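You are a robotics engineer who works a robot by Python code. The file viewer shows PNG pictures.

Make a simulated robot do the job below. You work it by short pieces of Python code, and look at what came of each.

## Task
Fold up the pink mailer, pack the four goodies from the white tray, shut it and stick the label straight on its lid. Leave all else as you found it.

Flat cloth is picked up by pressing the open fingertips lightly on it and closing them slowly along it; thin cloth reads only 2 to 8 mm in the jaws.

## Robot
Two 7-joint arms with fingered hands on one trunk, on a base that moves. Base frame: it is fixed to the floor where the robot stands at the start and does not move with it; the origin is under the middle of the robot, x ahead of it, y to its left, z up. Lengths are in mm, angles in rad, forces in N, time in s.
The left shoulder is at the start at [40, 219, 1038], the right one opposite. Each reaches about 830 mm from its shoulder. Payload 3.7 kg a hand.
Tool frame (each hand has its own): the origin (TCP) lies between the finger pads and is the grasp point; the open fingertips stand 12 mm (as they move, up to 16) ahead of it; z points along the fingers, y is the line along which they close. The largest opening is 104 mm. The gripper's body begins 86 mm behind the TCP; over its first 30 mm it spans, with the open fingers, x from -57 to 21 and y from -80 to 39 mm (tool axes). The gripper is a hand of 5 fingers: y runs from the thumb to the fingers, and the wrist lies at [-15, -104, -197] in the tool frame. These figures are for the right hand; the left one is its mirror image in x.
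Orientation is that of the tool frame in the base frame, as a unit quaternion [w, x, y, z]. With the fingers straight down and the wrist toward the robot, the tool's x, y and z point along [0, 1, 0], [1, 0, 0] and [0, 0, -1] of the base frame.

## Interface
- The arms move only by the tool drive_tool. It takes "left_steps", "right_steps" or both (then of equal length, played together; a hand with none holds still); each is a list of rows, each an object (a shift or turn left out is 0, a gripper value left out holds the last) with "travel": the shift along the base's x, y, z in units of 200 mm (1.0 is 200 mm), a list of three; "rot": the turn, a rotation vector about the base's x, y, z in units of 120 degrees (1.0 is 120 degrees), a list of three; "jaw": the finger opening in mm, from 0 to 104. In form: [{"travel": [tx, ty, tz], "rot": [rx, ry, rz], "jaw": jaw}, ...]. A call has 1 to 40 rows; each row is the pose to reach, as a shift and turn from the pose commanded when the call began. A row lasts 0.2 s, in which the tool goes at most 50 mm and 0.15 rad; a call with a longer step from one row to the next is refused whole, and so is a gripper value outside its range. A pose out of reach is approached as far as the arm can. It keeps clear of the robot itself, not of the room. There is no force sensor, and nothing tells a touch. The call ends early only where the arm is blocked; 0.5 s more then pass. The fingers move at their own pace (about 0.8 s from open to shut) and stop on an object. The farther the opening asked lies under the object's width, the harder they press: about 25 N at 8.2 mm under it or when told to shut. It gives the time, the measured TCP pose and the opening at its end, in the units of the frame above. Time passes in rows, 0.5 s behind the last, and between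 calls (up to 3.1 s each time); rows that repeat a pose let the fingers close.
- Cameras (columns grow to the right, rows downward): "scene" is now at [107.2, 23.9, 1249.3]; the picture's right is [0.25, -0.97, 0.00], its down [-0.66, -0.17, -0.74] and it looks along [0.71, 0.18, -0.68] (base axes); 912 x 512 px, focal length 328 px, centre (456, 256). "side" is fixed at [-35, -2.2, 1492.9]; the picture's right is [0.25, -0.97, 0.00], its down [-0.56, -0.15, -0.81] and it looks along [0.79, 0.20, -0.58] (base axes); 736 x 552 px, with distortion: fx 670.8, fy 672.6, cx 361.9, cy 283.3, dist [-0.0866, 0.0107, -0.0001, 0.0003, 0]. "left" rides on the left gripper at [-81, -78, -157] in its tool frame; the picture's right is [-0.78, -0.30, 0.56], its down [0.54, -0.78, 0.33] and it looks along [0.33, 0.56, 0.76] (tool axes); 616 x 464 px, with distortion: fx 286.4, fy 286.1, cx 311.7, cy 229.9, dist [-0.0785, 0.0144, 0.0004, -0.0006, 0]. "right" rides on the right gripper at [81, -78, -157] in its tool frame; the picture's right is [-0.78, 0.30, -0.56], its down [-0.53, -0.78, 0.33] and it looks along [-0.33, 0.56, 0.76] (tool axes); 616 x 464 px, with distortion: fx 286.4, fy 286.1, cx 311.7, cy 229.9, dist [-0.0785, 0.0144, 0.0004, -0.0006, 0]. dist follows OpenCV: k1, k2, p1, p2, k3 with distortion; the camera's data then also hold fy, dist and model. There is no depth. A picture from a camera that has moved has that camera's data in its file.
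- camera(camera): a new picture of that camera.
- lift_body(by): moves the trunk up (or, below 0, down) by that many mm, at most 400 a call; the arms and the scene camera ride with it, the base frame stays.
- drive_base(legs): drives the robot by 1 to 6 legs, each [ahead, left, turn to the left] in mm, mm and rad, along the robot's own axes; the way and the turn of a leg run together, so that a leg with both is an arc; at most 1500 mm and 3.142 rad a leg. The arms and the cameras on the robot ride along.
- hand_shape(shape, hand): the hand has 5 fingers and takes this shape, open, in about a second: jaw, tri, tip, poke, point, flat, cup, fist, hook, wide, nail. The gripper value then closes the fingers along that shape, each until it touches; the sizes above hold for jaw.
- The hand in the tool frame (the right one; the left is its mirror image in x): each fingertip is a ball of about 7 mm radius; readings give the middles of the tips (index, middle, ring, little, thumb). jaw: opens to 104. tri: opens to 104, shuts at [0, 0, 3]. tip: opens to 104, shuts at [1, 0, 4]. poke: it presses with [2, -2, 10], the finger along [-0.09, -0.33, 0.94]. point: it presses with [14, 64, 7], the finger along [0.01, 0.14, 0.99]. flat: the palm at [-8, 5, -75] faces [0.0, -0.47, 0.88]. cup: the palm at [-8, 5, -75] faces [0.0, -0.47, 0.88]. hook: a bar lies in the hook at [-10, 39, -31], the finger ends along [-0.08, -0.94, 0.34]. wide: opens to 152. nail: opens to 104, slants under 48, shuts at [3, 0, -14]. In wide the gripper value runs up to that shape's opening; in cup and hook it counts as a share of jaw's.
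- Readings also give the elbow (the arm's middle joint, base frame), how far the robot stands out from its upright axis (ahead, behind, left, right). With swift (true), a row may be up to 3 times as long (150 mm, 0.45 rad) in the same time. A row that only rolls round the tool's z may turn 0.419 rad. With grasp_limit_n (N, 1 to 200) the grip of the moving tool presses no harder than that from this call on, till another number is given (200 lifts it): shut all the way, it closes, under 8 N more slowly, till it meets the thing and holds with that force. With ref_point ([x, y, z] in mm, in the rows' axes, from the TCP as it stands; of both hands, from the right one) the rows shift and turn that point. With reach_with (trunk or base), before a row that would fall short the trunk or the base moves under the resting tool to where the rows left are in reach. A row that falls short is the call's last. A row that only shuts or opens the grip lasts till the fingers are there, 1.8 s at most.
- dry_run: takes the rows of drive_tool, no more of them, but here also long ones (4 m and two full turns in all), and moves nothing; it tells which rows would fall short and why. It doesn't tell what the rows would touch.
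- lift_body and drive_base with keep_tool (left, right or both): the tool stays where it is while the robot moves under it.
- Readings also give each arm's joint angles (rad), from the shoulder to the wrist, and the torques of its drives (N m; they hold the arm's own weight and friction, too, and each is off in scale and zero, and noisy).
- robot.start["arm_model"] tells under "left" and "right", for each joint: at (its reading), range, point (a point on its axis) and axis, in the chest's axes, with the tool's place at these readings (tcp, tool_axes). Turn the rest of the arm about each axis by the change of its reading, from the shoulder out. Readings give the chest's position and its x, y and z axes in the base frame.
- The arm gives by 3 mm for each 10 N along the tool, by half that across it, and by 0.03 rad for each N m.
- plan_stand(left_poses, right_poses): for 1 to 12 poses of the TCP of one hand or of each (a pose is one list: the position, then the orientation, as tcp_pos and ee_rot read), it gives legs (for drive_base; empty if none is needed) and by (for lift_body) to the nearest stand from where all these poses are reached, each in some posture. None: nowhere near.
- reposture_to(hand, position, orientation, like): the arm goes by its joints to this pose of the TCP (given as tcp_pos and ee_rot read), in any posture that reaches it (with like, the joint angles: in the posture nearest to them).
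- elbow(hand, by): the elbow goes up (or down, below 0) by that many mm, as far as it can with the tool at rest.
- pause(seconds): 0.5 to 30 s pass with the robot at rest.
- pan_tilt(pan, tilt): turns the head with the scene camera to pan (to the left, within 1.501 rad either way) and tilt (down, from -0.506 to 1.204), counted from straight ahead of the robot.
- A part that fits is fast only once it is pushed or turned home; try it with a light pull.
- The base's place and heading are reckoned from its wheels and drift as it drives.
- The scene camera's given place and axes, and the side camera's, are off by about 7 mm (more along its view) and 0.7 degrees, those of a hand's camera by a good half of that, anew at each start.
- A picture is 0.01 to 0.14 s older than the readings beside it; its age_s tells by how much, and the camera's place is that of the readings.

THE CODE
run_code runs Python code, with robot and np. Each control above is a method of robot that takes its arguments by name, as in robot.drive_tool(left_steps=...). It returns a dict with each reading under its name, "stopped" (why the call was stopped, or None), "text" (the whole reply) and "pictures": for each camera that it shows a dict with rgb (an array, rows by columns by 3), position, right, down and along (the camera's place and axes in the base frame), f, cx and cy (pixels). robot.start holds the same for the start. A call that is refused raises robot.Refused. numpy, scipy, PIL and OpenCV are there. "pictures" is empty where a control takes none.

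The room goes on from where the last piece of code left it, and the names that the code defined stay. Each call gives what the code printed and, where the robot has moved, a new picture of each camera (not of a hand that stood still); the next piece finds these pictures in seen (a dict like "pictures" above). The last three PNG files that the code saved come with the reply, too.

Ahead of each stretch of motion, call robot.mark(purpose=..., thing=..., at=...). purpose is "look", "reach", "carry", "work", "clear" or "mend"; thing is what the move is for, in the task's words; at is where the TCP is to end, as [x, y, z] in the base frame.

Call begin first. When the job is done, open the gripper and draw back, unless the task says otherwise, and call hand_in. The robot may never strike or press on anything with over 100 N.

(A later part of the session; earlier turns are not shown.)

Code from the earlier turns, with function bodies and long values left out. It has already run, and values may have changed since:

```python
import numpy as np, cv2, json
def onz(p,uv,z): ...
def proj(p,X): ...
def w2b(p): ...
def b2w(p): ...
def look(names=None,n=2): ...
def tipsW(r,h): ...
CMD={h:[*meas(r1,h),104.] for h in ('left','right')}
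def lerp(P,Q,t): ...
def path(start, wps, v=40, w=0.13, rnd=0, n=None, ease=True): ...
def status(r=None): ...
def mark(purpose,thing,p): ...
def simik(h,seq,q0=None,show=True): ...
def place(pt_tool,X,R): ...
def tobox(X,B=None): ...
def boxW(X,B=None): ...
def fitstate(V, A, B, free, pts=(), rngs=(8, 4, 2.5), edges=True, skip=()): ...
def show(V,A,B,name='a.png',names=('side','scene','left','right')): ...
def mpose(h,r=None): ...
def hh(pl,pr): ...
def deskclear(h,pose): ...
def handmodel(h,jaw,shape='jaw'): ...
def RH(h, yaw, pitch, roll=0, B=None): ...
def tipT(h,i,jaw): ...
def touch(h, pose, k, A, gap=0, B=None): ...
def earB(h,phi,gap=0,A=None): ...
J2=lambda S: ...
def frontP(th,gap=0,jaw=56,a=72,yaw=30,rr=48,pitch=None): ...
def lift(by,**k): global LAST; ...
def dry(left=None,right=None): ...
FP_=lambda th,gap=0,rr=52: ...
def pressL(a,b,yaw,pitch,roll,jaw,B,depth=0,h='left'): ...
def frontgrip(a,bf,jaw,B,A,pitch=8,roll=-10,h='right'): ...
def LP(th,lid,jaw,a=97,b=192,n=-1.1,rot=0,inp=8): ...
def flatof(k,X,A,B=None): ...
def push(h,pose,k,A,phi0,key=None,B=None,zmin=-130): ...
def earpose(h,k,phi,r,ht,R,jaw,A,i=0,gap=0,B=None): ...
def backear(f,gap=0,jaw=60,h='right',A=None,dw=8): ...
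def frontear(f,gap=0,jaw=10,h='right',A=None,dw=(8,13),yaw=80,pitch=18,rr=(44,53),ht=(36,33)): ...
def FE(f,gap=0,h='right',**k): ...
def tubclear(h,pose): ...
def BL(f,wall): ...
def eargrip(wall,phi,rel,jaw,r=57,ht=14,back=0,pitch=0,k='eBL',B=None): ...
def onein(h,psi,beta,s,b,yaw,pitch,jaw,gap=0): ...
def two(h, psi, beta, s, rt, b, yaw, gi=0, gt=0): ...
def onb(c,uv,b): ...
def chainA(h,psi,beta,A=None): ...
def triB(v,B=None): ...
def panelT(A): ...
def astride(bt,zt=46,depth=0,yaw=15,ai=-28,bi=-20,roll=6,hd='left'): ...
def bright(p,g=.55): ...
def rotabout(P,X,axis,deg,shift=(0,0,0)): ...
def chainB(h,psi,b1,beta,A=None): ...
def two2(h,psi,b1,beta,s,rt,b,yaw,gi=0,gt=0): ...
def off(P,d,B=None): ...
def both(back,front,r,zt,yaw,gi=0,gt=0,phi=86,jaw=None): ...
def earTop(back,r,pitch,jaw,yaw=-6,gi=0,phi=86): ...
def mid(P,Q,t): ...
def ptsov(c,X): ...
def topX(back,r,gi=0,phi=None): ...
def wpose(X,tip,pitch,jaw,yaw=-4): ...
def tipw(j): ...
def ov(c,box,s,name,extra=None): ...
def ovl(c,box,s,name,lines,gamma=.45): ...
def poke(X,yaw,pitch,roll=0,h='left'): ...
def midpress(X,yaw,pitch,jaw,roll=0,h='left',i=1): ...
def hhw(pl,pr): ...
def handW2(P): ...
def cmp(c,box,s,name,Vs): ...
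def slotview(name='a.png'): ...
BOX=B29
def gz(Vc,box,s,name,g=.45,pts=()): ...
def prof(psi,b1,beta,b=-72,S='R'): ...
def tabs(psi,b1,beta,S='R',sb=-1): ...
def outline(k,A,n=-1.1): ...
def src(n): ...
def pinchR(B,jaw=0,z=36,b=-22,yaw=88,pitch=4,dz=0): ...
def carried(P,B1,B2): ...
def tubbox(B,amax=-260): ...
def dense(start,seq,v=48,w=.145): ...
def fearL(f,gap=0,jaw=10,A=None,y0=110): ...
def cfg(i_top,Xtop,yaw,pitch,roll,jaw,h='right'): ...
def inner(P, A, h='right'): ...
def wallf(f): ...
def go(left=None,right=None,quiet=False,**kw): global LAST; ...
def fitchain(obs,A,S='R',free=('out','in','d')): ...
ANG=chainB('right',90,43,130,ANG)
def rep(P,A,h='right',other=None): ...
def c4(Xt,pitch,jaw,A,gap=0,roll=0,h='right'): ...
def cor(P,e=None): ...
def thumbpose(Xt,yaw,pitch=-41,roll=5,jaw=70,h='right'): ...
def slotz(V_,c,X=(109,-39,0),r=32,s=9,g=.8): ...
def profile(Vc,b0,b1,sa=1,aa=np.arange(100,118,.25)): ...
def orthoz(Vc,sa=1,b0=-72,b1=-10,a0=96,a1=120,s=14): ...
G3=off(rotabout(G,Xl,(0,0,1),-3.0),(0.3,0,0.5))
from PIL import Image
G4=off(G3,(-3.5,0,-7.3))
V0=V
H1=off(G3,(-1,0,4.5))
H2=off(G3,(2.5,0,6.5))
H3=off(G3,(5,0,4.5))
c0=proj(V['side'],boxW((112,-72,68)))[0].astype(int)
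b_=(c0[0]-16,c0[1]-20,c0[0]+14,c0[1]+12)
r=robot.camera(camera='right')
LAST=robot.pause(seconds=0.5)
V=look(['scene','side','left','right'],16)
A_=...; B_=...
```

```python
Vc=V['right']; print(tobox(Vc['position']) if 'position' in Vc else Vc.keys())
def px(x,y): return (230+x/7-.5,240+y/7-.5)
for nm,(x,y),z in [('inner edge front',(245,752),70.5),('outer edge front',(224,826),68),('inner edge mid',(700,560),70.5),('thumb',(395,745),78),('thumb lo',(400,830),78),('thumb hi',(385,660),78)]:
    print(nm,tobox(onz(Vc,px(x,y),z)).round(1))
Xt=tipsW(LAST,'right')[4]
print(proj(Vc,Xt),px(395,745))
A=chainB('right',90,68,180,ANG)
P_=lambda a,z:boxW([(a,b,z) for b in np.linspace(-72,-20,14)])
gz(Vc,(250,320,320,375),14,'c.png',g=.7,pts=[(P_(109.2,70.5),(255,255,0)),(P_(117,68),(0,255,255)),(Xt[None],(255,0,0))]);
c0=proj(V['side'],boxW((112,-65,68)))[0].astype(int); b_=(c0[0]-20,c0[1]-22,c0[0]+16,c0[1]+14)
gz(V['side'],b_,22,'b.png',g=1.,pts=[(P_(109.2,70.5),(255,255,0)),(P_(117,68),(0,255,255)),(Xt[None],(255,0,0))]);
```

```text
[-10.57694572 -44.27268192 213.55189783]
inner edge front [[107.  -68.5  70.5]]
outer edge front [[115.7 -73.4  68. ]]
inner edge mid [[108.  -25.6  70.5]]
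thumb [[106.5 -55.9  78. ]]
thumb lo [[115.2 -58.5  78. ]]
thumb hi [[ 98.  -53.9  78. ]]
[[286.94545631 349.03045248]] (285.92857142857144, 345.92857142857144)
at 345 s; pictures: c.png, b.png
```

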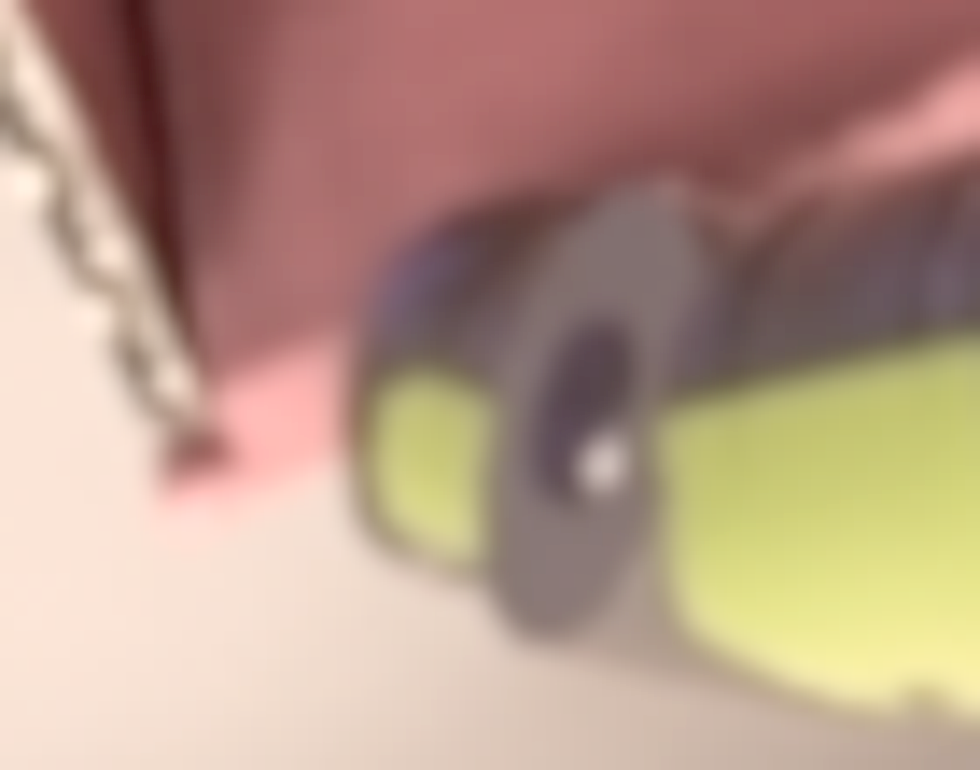

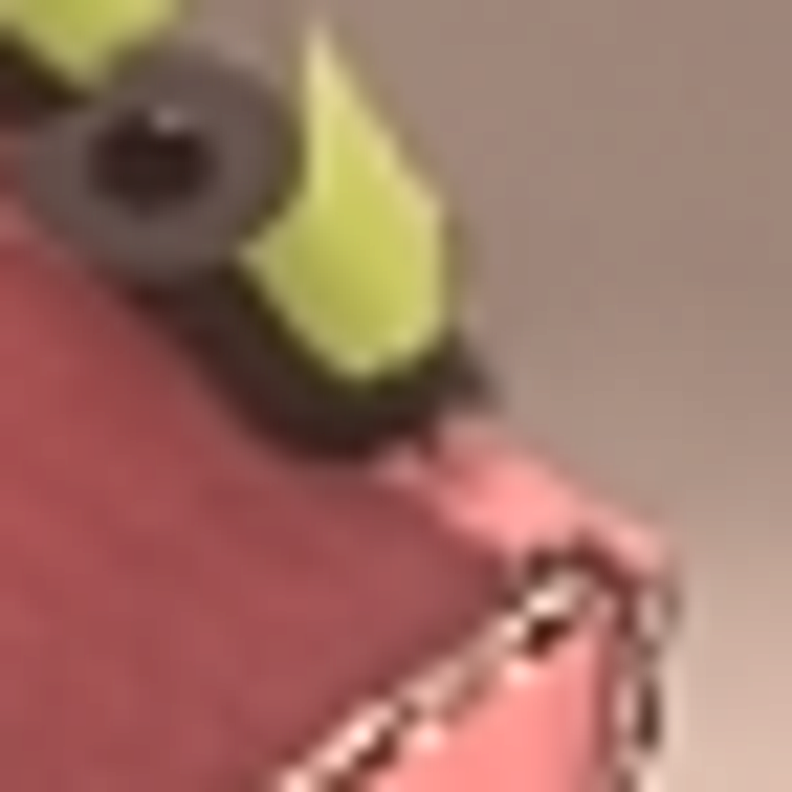

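```python
V0=V
PR=CMD['right']; Xl=tipsW(LAST,'right')[3]
J1=off(rotabout(PR,Xl,(0,0,1),2.8),(0,0,2))
J2=off(J1,(0,0,-5)); J3=off(J1,(-.7,0,-10)); J4=off(J1,(-1.8,0,-15))
mark('work','pink mailer: press right wall top down',J4[0])
go(right=[J1,J1,J2,J3,J4])
print(tobox(tipsW(LAST,'right')).round(1))
V=look(['scene','side','left','right'],14)
A_,B_=fitstate(V,ANG,BOX,['front','back','lid','x','y','yaw'],skip=('eFR','eBR','eBL','spR','inR','outR','eFL'),rngs=(6,3,2.5))
o0=orthoz(V0['right']); ANG.update(back=A_['back'],lid=A_['lid'],front=A_['front']); BOX[:]=B_
Image.fromarray(np.vstack([o0,orthoz(V['right'])])).save('a.png')
gz(V['right'],(230,240,350,380),7,'c.png',g=.7);
gz(V['side'],b_,22,'b.png',g=1.);
```

```text
left p [-138.7   47.7   63.3] err [ 0.  -1.   5.4] rot err [1.7 0.1 0.2] gap 106.3 q [ 1.08  0.67 -1.35  2.14  0.46 -1.72  1.57]
   tips [[-5.9, 59.0, 3.3], [10.5, 62.5, 2.0], [26.8, 59.5, -0.1], [43.1, 56.5, -18.4], [0.0, -60.6, 1.6]] tq [6.11, 0.91, 1.8, -0.84, 0.9, -0.11, 0.07]
right p [49.8 77.1 44.6] err [-0.4  0.9  6.9] rot err [-0.2 -0.1  0.1] gap 73.9 q [ 1.24  0.15 -1.3   1.17  1.13 -1.73  0.15]
   tips [[5.5, 42.5, 3.7], [-11.1, 42.1, 3.4], [-27.3, 42.8, 0.1], [-39.4, 30.1, -10.8], [-1.8, -48.9, 1.7]] tq [13.41, 1.02, 0.56, 0.65, -0.54, 0.24, 0.17]
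t 346.9 stopped None chest [211.1, -249.5, 1207.2]
[[ 69.5  -8.3  13.5]
 [ 82.7   1.6  15. ]
 [ 93.8  13.5  18.1]
 [104.   18.3  35.4]
 [113.  -59.9  75.6]]
fit {'front': 94.4, 'back': 91.7, 'lid': -16.6, 'x': -42.5, 'y': 93.9, 'yaw': 8.5} {'dustR': 3, 'tuck': 77, 'inL': 28, 'dustL': 50, 'front': 18} pts
at 348 s; pictures: scene, right, left, side, a.png, c.png, b.png
```

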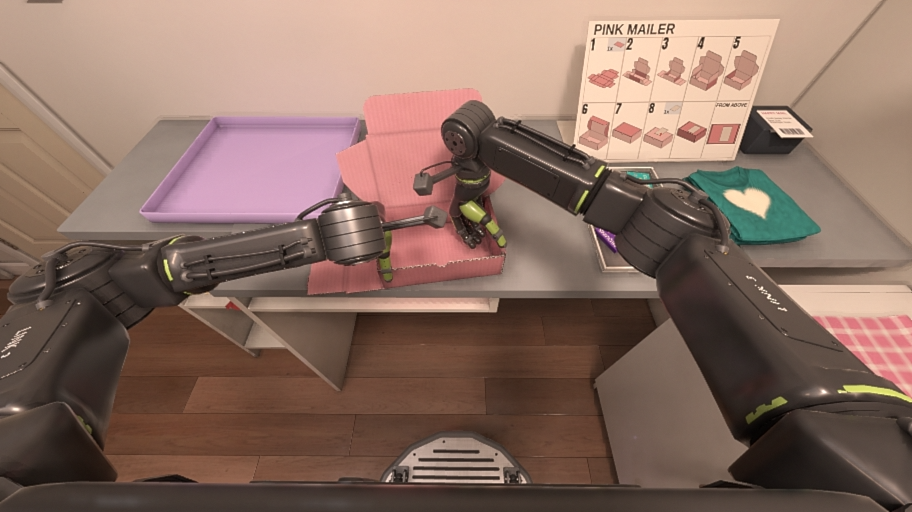

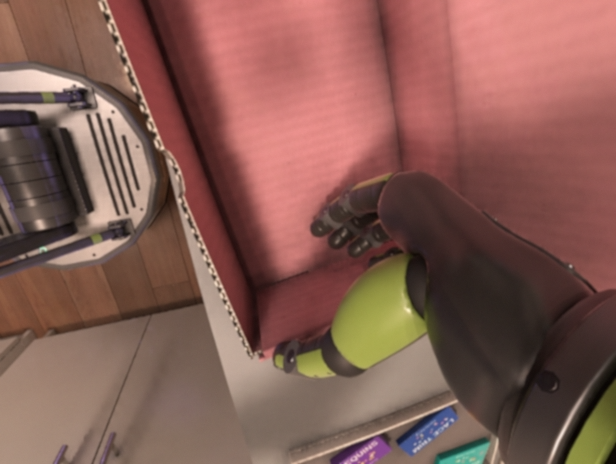

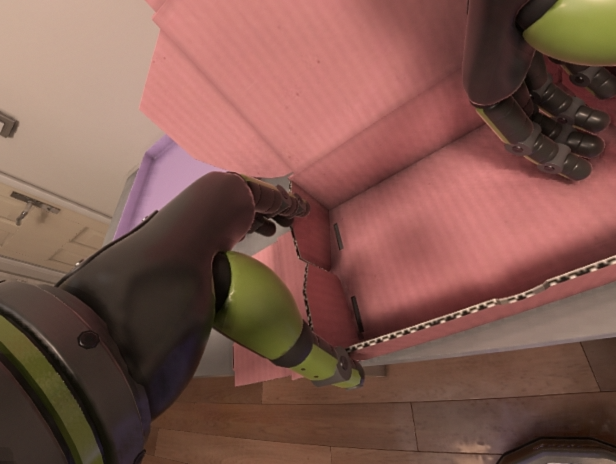

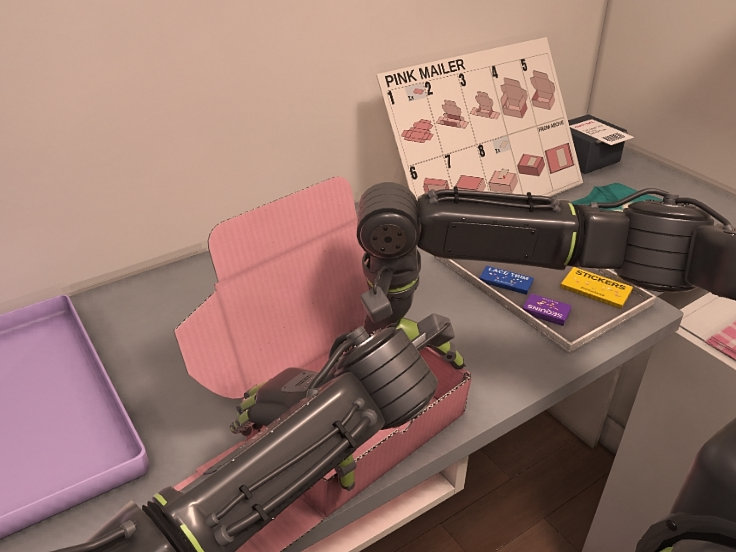

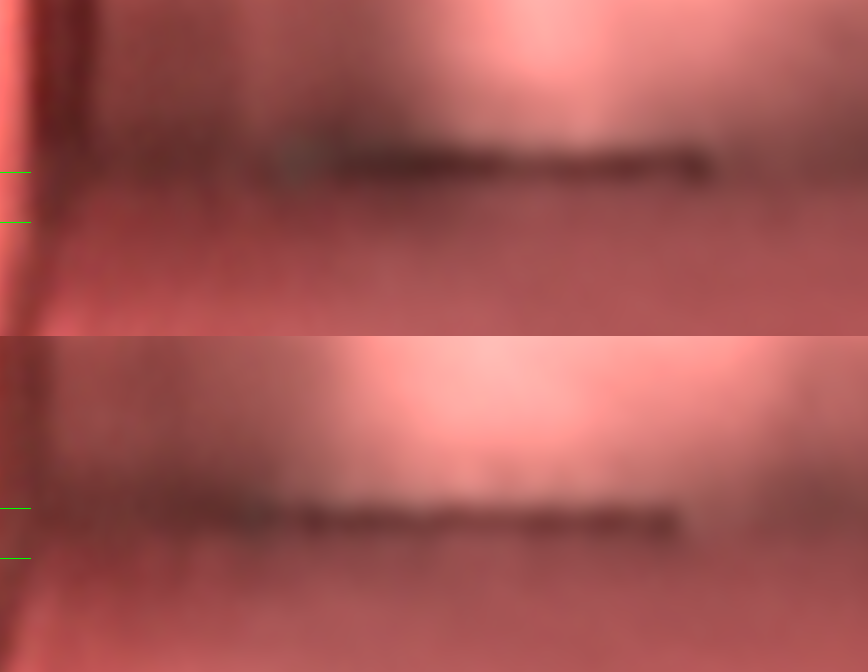

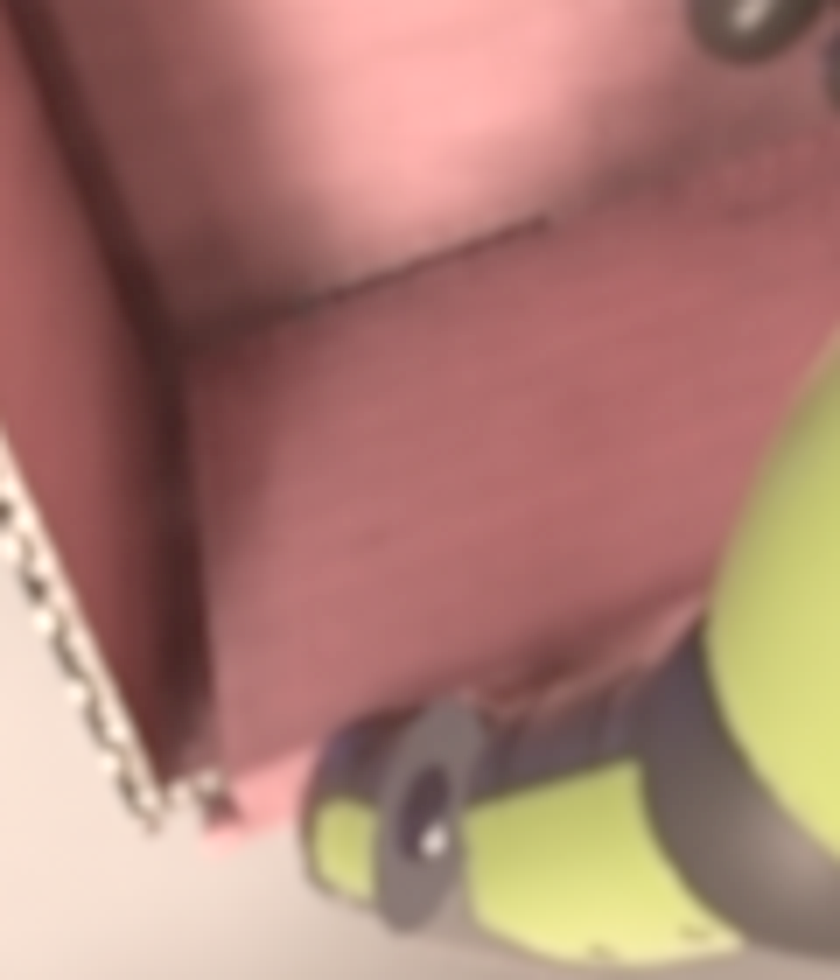

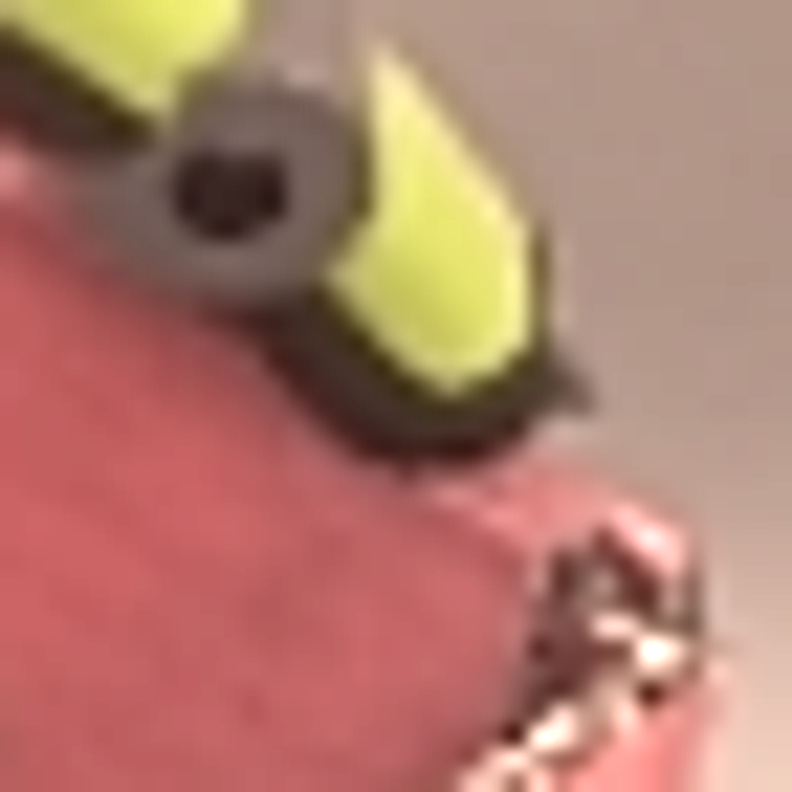

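```python
V0=V
J5=off(J4,(-1.5,0,-5))
mark('work','pink mailer: press right wall top home',J5[0])
go(right=[J5,J5],quiet=True)
print(tobox(tipsW(LAST,'right')).round(1),LAST['right_finger_gap'])
V1=look(['right'],12)
J6=(off(J4,(0,2,0))[0],J4[1],80)
go(right=[J6,J6])
print(tobox(tipsW(LAST,'right')).round(1))
V=look(['scene','side','left','right'],12)
Image.fromarray(np.vstack([orthoz(v['right']) for v in (V0,V1,V)])).save('a.png')
gz(V['right'],(230,240,350,380),7,'c.png',g=.7);
gz(V['side'],b_,22,'b.png',g=1.);
```

```text
[[ 69.2  -8.9  12.9]
 [ 82.4   1.1  14.4]
 [ 93.4  13.   17.5]
 [103.6  18.8  33.6]
 [112.2 -59.5  76.2]] 73.8
left p [-139.    47.6   65.3] err [-0.3 -1.1  7.4] rot err [1.6 0.2 0.2] gap 105.2 q [ 1.08  0.67 -1.35  2.14  0.46 -1.72  1.57]
   tips [[-5.7, 60.0, 1.6], [10.4, 61.7, 2.9], [26.9, 61.4, 0.2], [43.6, 57.7, -20.2], [-0.4, -61.9, 0.7]] tq [6.31, 0.94, 1.33, -0.06, 1.11, -0.12, -0.03]
right p [52.9 78.8 46.6] err [2.9 0.6 8.9] rot err [-0.8 -0.5  0.1] gap 80.3 q [ 1.25  0.14 -1.29  1.14  1.14 -1.74  0.13]
   tips [[6.6, 47.6, 4.4], [-10.6, 46.8, 4.4], [-26.5, 46.7, -0.4], [-39.3, 36.7, -11.9], [1.3, -46.7, 3.0]] tq [11.24, -1.17, 0.84, 1.37, -0.04, 1.95, 0.49]
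t 349.7 stopped None chest [211.9, -249.9, 1207.8]
[[ 68.8  -6.1  11.1]
 [ 82.7   3.9  12.7]
 [ 93.2  15.9  17.3]
 [102.4  23.3  33.3]
 [112.1 -60.1  75.5]]
at 350 s; pictures: scene, right, side, a.png, c.png, b.png
```

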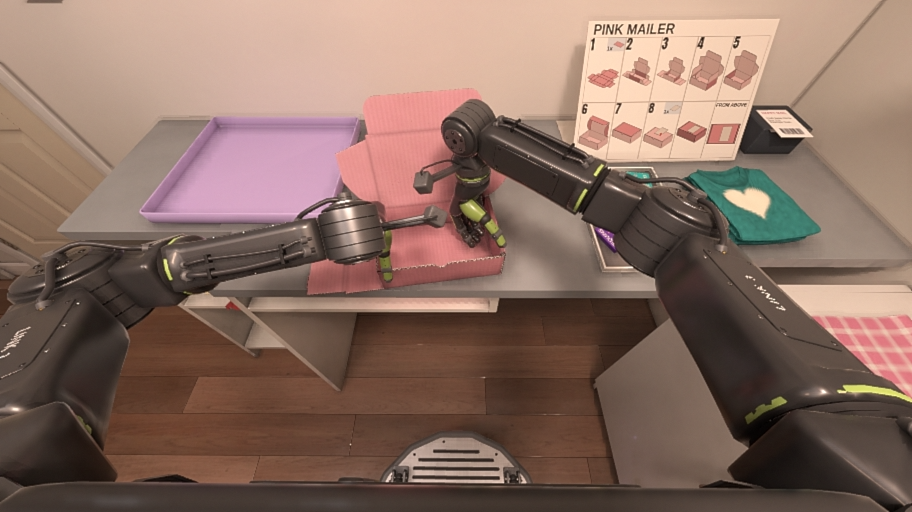

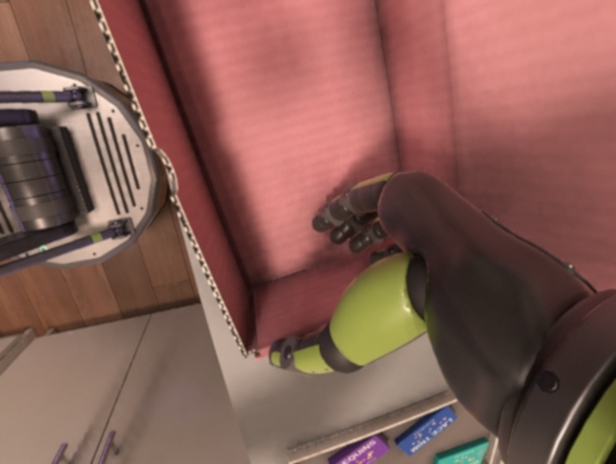

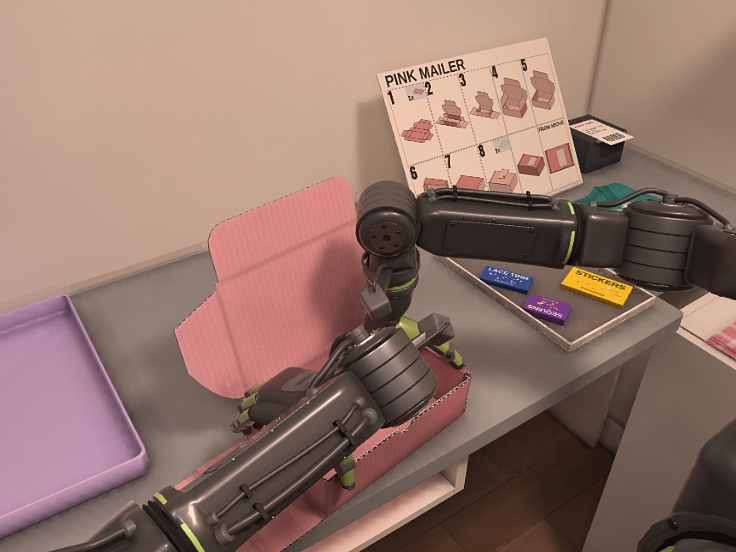

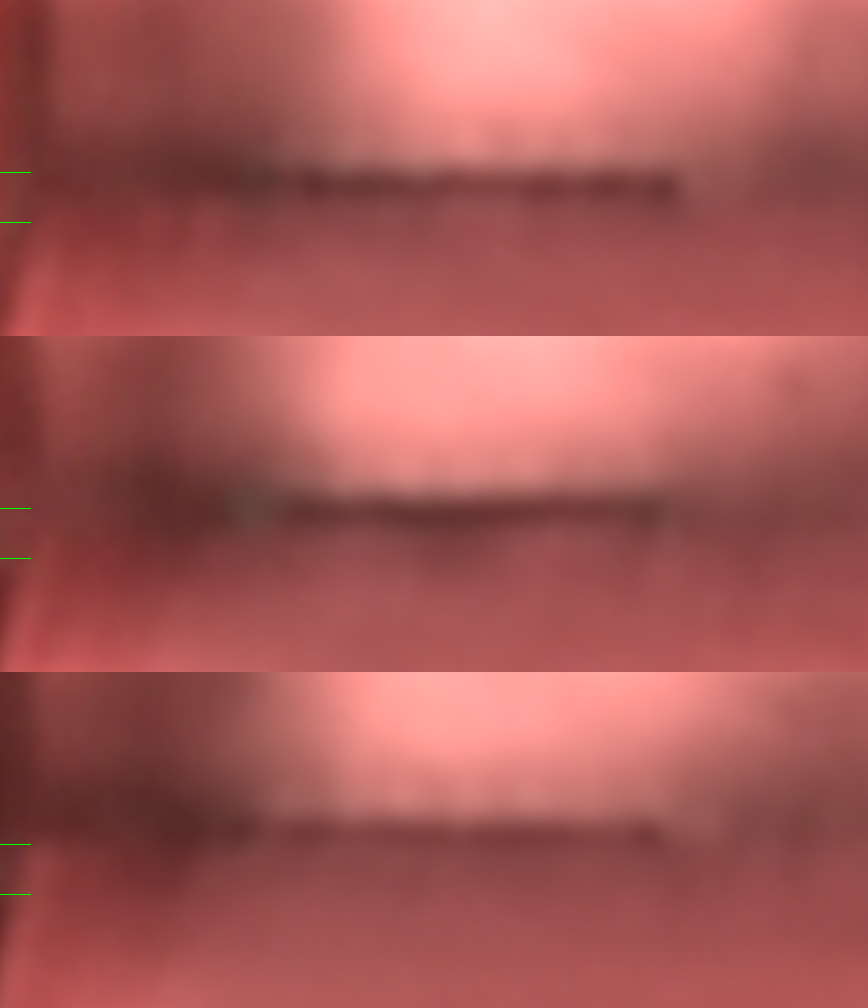

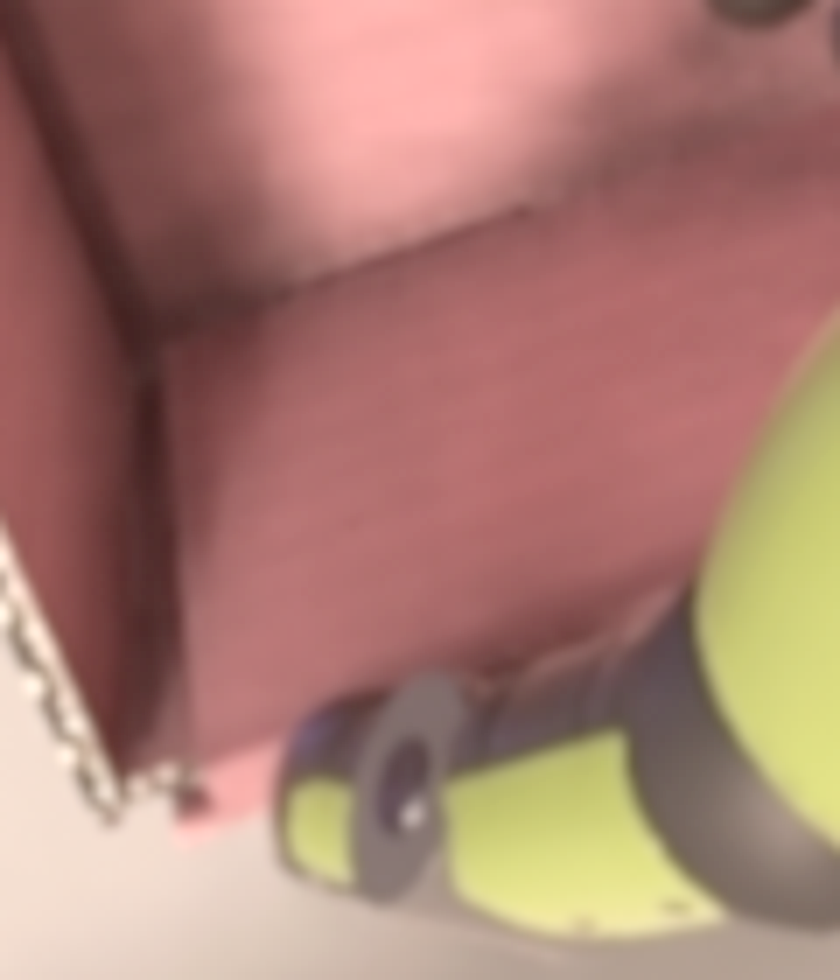

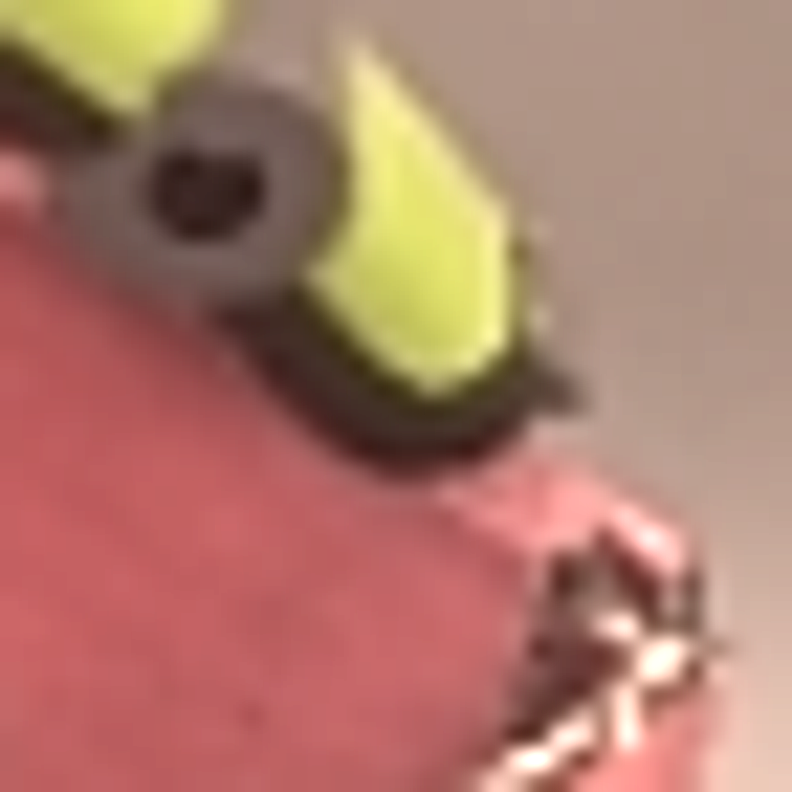

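```python
V0=V
PR=CMD['right']; Xt=tipsW(LAST,'right')[4]
K0=(PR[0]+[2.5,0,0],PR[1],80)
K1=off(rotabout(K0,Xt,(0,0,1),4.5),(0,0,2))
K2=off(K1,(0.5,0,8)); K3=off(K1,(1,0,15)); K4=off(K1,(1,0,22))
mark('clear','pink mailer: let go of the right wall',K4[0])
go(right=[lerp(K0,K1,.5),K1,K1,K2,K3,K4])
print(tobox(tipsW(LAST,'right')).round(1))
V=look(['scene','side','left','right'],12)
Image.fromarray(np.vstack([orthoz(v['right']) for v in (V0,V)])).save('a.png')
gz(V['right'],(230,240,350,380),7,'c.png',g=.7);
gz(V['side'],b_,22,'b.png',g=1.);
```

```text
left p [-139.6   48.6   65.1] err [-0.9 -0.1  7.2] rot err [1.6 0.2 0.2] gap 108.0 q [ 1.08  0.67 -1.35  2.14  0.46 -1.72  1.57]
   tips [[-5.7, 60.0, 1.6], [10.4, 60.1, 1.3], [26.9, 61.4, 0.2], [43.6, 57.7, -20.2], [0.1, -61.5, 1.3]] tq [5.54, 1.15, 1.49, 0.34, 1.45, -0.12, -0.01]
right p [53.3 77.1 62.3] err [2.  0.8 0.6] rot err [-0.3  0.2 -0.3] gap 79.8 q [ 1.27  0.17 -1.28  1.22  1.15 -1.76  0.1 ]
   tips [[6.6, 47.6, 4.4], [-10.6, 46.8, 4.4], [-27.1, 48.3, -0.3], [-42.9, 48.3, -14.8], [0.6, -45.5, 2.8]] tq [20.0, 0.08, 3.13, 1.65, -0.41, 0.06, 0.09]
t 351.5 stopped None chest [213.0, -247.3, 1208.2]
[[ 67.   -9.3  27.4]
 [ 80.2   1.7  28.9]
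 [ 89.5  15.7  32.4]
 [ 94.5  32.8  44.3]
 [114.7 -59.4  90. ]]
at 352 s; pictures: scene, right, side, a.png, c.png, b.png
```

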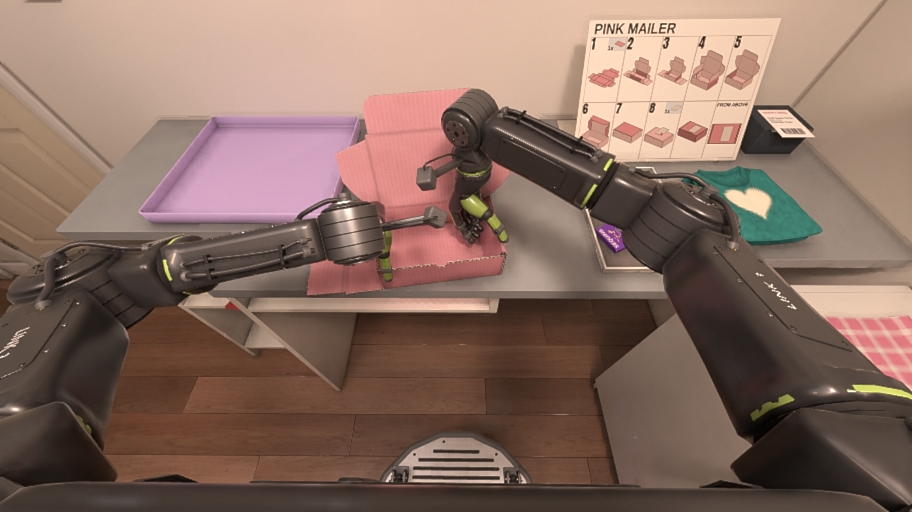

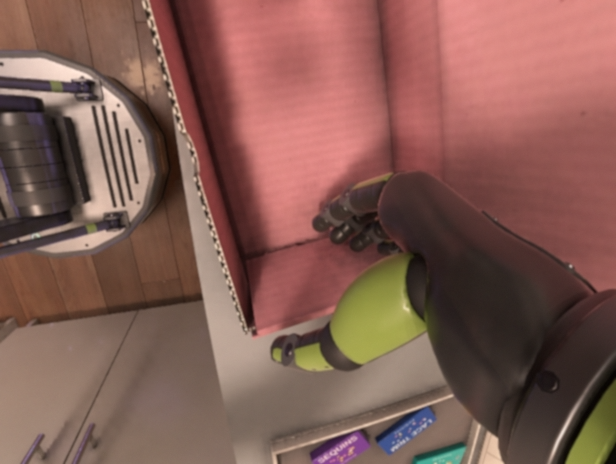

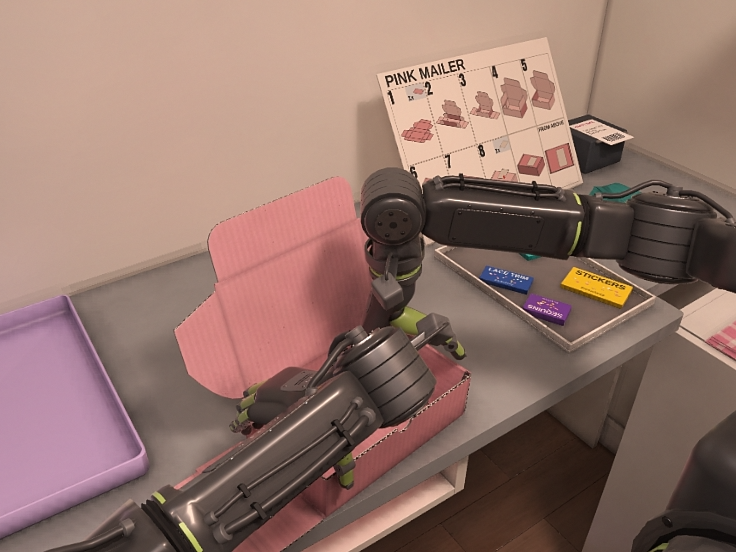

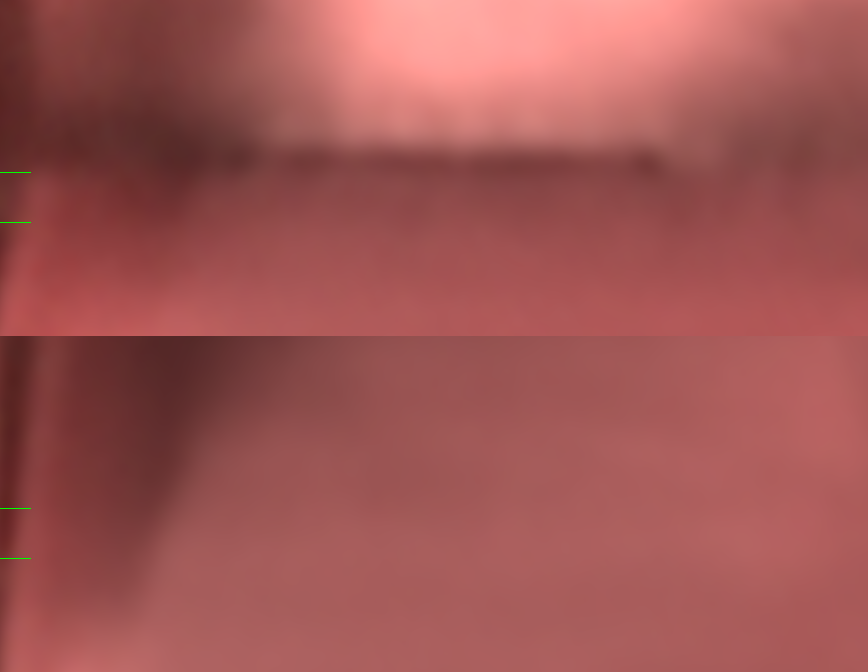

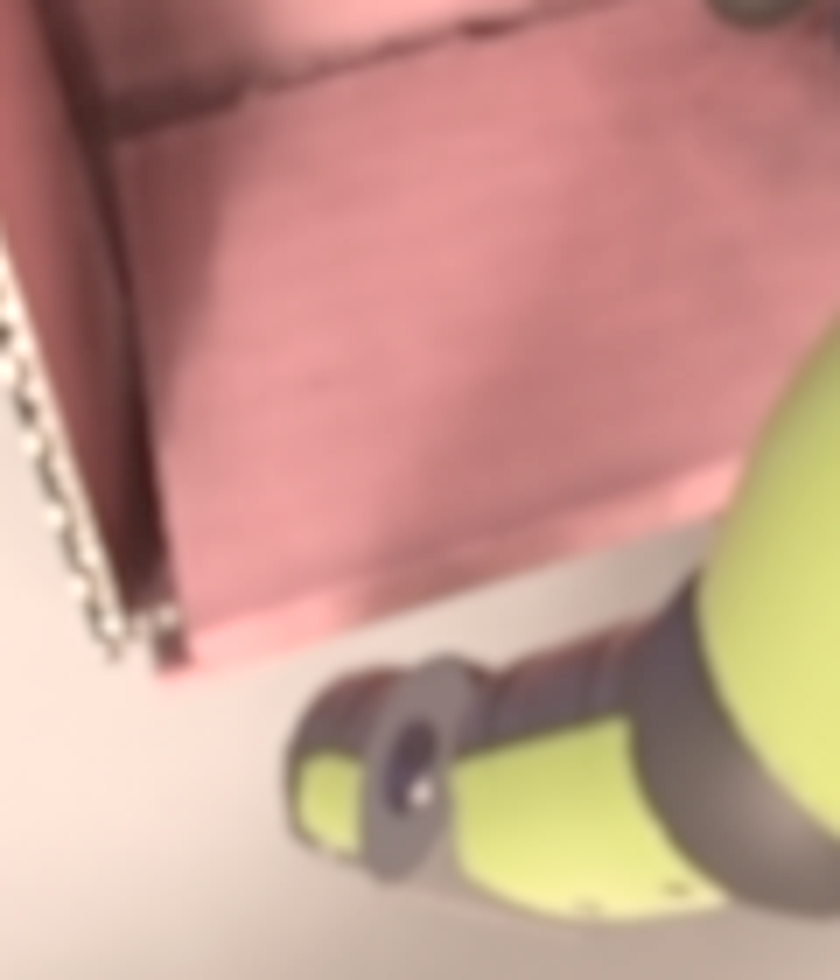

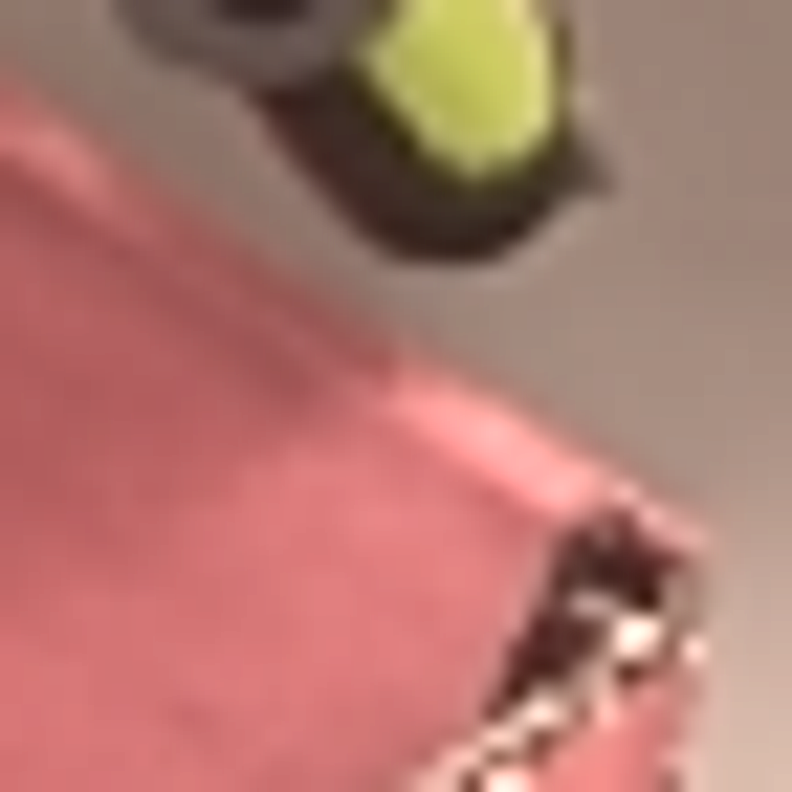

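```python
A_,B_=fitstate(V,{**ANG,'front':85},BOX,['front','back','lid','x','y','yaw'],skip=('eFR','eBR','eBL','spR','inR','outR','eFL'),rngs=(8,4,2.5))
print([tipT('right',i,3).round(1) for i in range(5)],[tipT('right',i,25).round(1) for i in range(5)])
```

```text
fit {'front': 88.5, 'back': 90.2, 'lid': -14.8, 'x': -42.6, 'y': 92.9, 'yaw': 8.6} {'dustR': 5, 'tuck': 78, 'inL': 23, 'dustL': 50, 'front': 33} pts 
[array([6. , 8.5, 4. ]), array([-11. ,   8.5,   4. ]), array([-27. ,   8.5,   0. ]), array([-43. ,  10.5, -12. ]), array([ 0. , -8.5,  3. ])] [array([ 6. , 19.5,  4. ]), array([-11. ,  19.5,   4. ]), array([-27. ,  19.5,   0. ]), array([-43. ,  21.5, -12. ]), array([  0. , -19.5,   3. ])]
at 352 s; pictures: none, as the robot has not moved
```

```python
ANG.update(back=A_['back'],lid=A_['lid'],front=87); BOX[:]=B_
ML=mpose('left'); ML=(ML[0],ML[1],104)
PR=CMD['right']
U1=off((PR[0],PR[1],70),(-2,-2,38))
R36=RH('right',88,36,0)
Hv=(boxW((178,-18,100)).ravel(),R36,6)
U2=(boxW((125,-18,122)).ravel(),lerp(PR,Hv,.4)[1],45)
seq=path(PR,[(*U1,18),(*U2,30),(*Hv,30)],rnd=1,w=.14)
Aopen=chainB('right',48,30,120,ANG); Aup=chainB('right',88,42,130,ANG)
for P in seq: rep(P,Aup)
o=simik('right',seq)
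print([ (b2w(x[4])[[3,4,5,6]].round(0).tolist()) for x in o[-1:]])
def zf(psi,b1,s,pitch,jaw,b=-22,yaw=88,roll=3,gap=0):
    # index on the inner wall, s from its crease; the wall lies on the ears' tops
    C=np.array([115+68.2*np.cos(np.radians(psi)),-1.1+68.2*np.sin(np.radians(psi))])+6.5*np.array([np.cos(np.radians(psi+b1)),np.sin(np.radians(psi+b1))])
    d=np.array([113.6,66.1])-C; beta=np.degrees(np.arctan2(d[1],d[0]))%360-psi
    A=chainB('right',psi,b1,beta,ANG); u=d/np.linalg.norm(d); nrm=np.array([u[1],-u[0]])
    X=C+s*u+(8.1+gap)*nrm; R=RH('right',yaw,pitch,roll)
    return (place(tipT('right',0,jaw),boxW((X[0],b,X[1])).ravel(),R),R,jaw),A,beta
for a in [(68,30,3,40,3),(67,60,3,38,14),(65,90,3,36,25),(64,130,3,34,28)]:
    P,A,be=zf(*a); print(a,round(be)); rep(P,A); o=simik('right',[P],q0=o[-1][3])
```

```text
78 [[66.0, -10.0, 37.0], [88.0, 14.0, 42.0], [94.0, 31.0, 51.0], [113.0, -59.0, 98.0]] {'inR': (-7.4, (-11, 48, -1))} 15
73 [[66.0, -12.0, 56.0], [88.0, 12.0, 61.0], [94.0, 29.0, 70.0], [111.0, -59.0, 114.0]] {'inR': (-1.1, (-27, 43, 0))} 22
66 [[70.0, -12.0, 75.0], [92.0, 13.0, 79.0], [97.0, 30.0, 88.0], [119.0, -54.0, 123.0]] {} 31
60 [[77.0, -11.0, 88.0], [97.0, 15.0, 90.0], [102.0, 32.0, 100.0], [129.0, -49.0, 124.0]] {} 49
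54 [[84.0, -10.0, 98.0], [103.0, 17.0, 99.0], [108.0, 34.0, 109.0], [138.0, -43.0, 124.0]] {} 73
49 [[91.0, -11.0, 105.0], [109.0, 17.0, 106.0], [114.0, 34.0, 116.0], [146.0, -38.0, 122.0]] {} 99
43 [[100.0, -12.0, 109.0], [116.0, 17.0, 109.0], [121.0, 34.0, 119.0], [152.0, -34.0, 118.0]] {} 121
37 [[109.0, -14.0, 112.0], [123.0, 17.0, 113.0], [128.0, 33.0, 123.0], [159.0, -30.0, 114.0]] {} 130
32 [[119.0, -16.0, 113.0], [131.0, 15.0, 114.0], [136.0, 32.0, 124.0], [164.0, -26.0, 109.0]] {} 138
26 [[130.0, -18.0, 112.0], [140.0, 14.0, 113.0], [145.0, 30.0, 123.0], [169.0, -24.0, 104.0]] {} 147
20 [[140.0, -20.0, 110.0], [148.0, 12.0, 111.0], [154.0, 28.0, 122.0], [173.0, -22.0, 100.0]] {} 155
15 [[151.0, -22.0, 108.0], [157.0, 11.0, 110.0], [163.0, 27.0, 120.0], [178.0, -20.0, 96.0]] {} 165
9 [[162.0, -23.0, 105.0], [166.0, 10.0, 107.0], [172.0, 26.0, 118.0], [182.0, -19.0, 93.0]] {} 176
6 [[167.0, -24.0, 103.0], [171.0, 9.0, 106.0], [177.0, 25.0, 117.0], [184.0, -18.0, 92.0]] {} 182
right max err 0.0 0.000 min margin 0.28 at row 0 [ 1.32  0.17 -1.35  1.23  1.22 -1.73  0.13] end [ 0.89  0.59 -0.7   1.09  2.15 -1.5  -1.46]
[[[53.0, -223.0, -676.0], [-15.0, -156.0, -681.0], [-176.0, -40.0, -665.0], [-211.0, -79.0, -681.0]]]
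(68, 30, 3, 40, 3) 117
3 [[136.0, -22.0, 76.0], [141.0, 11.0, 81.0], [148.0, 26.0, 92.0], [150.0, -17.0, 66.0]] {'inR': (0.2, (6, 9, 4)), 'outR': (1.4, (0, -9, 3)), 'spR': (0.7, (6, 9, 4))} 172
right max err 0.0 0.000 min margin 0.59 at row 0 [ 0.78  0.53 -0.63  1.12  2.12 -1.42 -1.52] end [ 0.78  0.53 -0.63  1.12  2.12 -1.42 -1.52]
(67, 60, 3, 38, 14) 115
14 [[134.0, -22.0, 75.0], [139.0, 11.0, 79.0], [146.0, 26.0, 91.0], [158.0, -17.0, 59.0]] {'inR': (0.4, (6, 15, 4)), 'spR': (1.3, (6, 15, 4))} 171
right max err 0.0 0.000 min margin 0.58 at row 0 [ 0.78  0.53 -0.62  1.13  2.07 -1.43 -1.51] end [ 0.78  0.53 -0.62  1.13  2.07 -1.43 -1.51]
(65, 90, 3, 36, 25) 109
25 [[136.0, -22.0, 72.0], [140.0, 11.0, 76.0], [147.0, 26.0, 88.0], [168.0, -17.0, 50.0]] {'inR': (-0.5, (6, 19, 4)), 'outR': (4.8, (-11, 19, 4)), 'spR': (0.0, (6, 19, 4))} 175
right max err 0.0 0.000 min margin 0.56 at row 0 [ 0.78  0.53 -0.6   1.12  2.03 -1.44 -1.5 ] end [ 0.78  0.53 -0.6   1.12  2.03 -1.44 -1.5 ]
(64, 130, 3, 34, 28) 99
28 [[138.0, -22.0, 67.0], [142.0, 11.0, 72.0], [148.0, 26.0, 84.0], [174.0, -17.0, 45.0]] {'inR': (-0.4, (6, 21, 4)), 'outR': (1.3, (-11, 21, 4)), 'spR': (0.4, (6, 21, 4))} 179
right max err 0.0 0.000 min margin 0.56 at row 0 [ 0.78  0.53 -0.6   1.13  1.99 -1.45 -1.5 ] end [ 0.78  0.53 -0.6   1.13  1.99 -1.45 -1.5 ]
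at 352 s; pictures: none, as the robot has not moved
```

```python
U1=off((PR[0],PR[1],80),(-1,-2,40))
R36=RH('right',88,38,-1)
Hv=(boxW((182,-18,96)).ravel(),R36,4)
U2=(boxW((125,-18,122)).ravel(),lerp(PR,Hv,.4)[1],48)
seq=path(PR,[(*U1,16),(*U2,30),(*Hv,30)],rnd=1,w=.14)
mark('mend','pink mailer: let the right wall open to sharpen its crease',Hv[0])
go(right=seq)
V=look(['scene','side','left','right'],8)
A_,B_=fitstate(V,ANG,BOX,['front','back','lid','x','y','yaw'],skip=('eFR','eBR','eBL','spR','inR','outR','eFL'),rngs=(8,4,2.5))
print(tobox(tipsW(LAST,'right'),B_).round(1))
show(V,chainB('right',50,30,120,A_),B_,'a.png')
```

```text
left p [-138.3   49.1   65.6] err [0.4 0.4 7.7] rot err [1.6 0.2 0.1] gap 100.5 q [ 1.08  0.67 -1.35  2.14  0.46 -1.72  1.57]
   tips [[-5.7, 60.0, 1.6], [9.9, 60.3, 3.6], [26.9, 61.4, 0.2], [43.6, 57.7, -20.2], [0.6, -57.5, 2.2]] tq [5.72, 0.77, 1.33, -0.41, 1.23, -0.08, -0.05]
right p [141.4 104.4  96.7] err [1.4 2.  0.7] rot err [ 0.1  0.2 -0.1] gap 4.7 q [ 0.88  0.56 -0.65  1.01  2.14 -1.56 -1.49]
   tips [[5.8, 9.1, 4.0], [-10.5, 9.9, 4.0], [-28.5, 10.0, 0.9], [-42.2, 11.7, -12.6], [0.1, -9.8, 2.8]] tq [17.52, 3.95, 2.58, 3.06, 1.73, 0.38, 0.07]
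t 355.9 stopped None chest [212.8, -249.4, 1208.3]
fit {'front': 85.7, 'back': 90.0, 'lid': -14.3, 'x': -42.6, 'y': 92.3, 'yaw': 8.5} {'dustR': 54, 'tuck': 132, 'inL': 24, 'dustL': 75, 'front': 24} pts 
[[174.  -20.6  99.2]
 [173.8  -4.3  99.6]
 [176.   13.7 101.8]
 [183.3  27.4 113.4]
 [189.8 -15.3  88.4]]
at 357 s; pictures: scene, right, left, side, a.png
```

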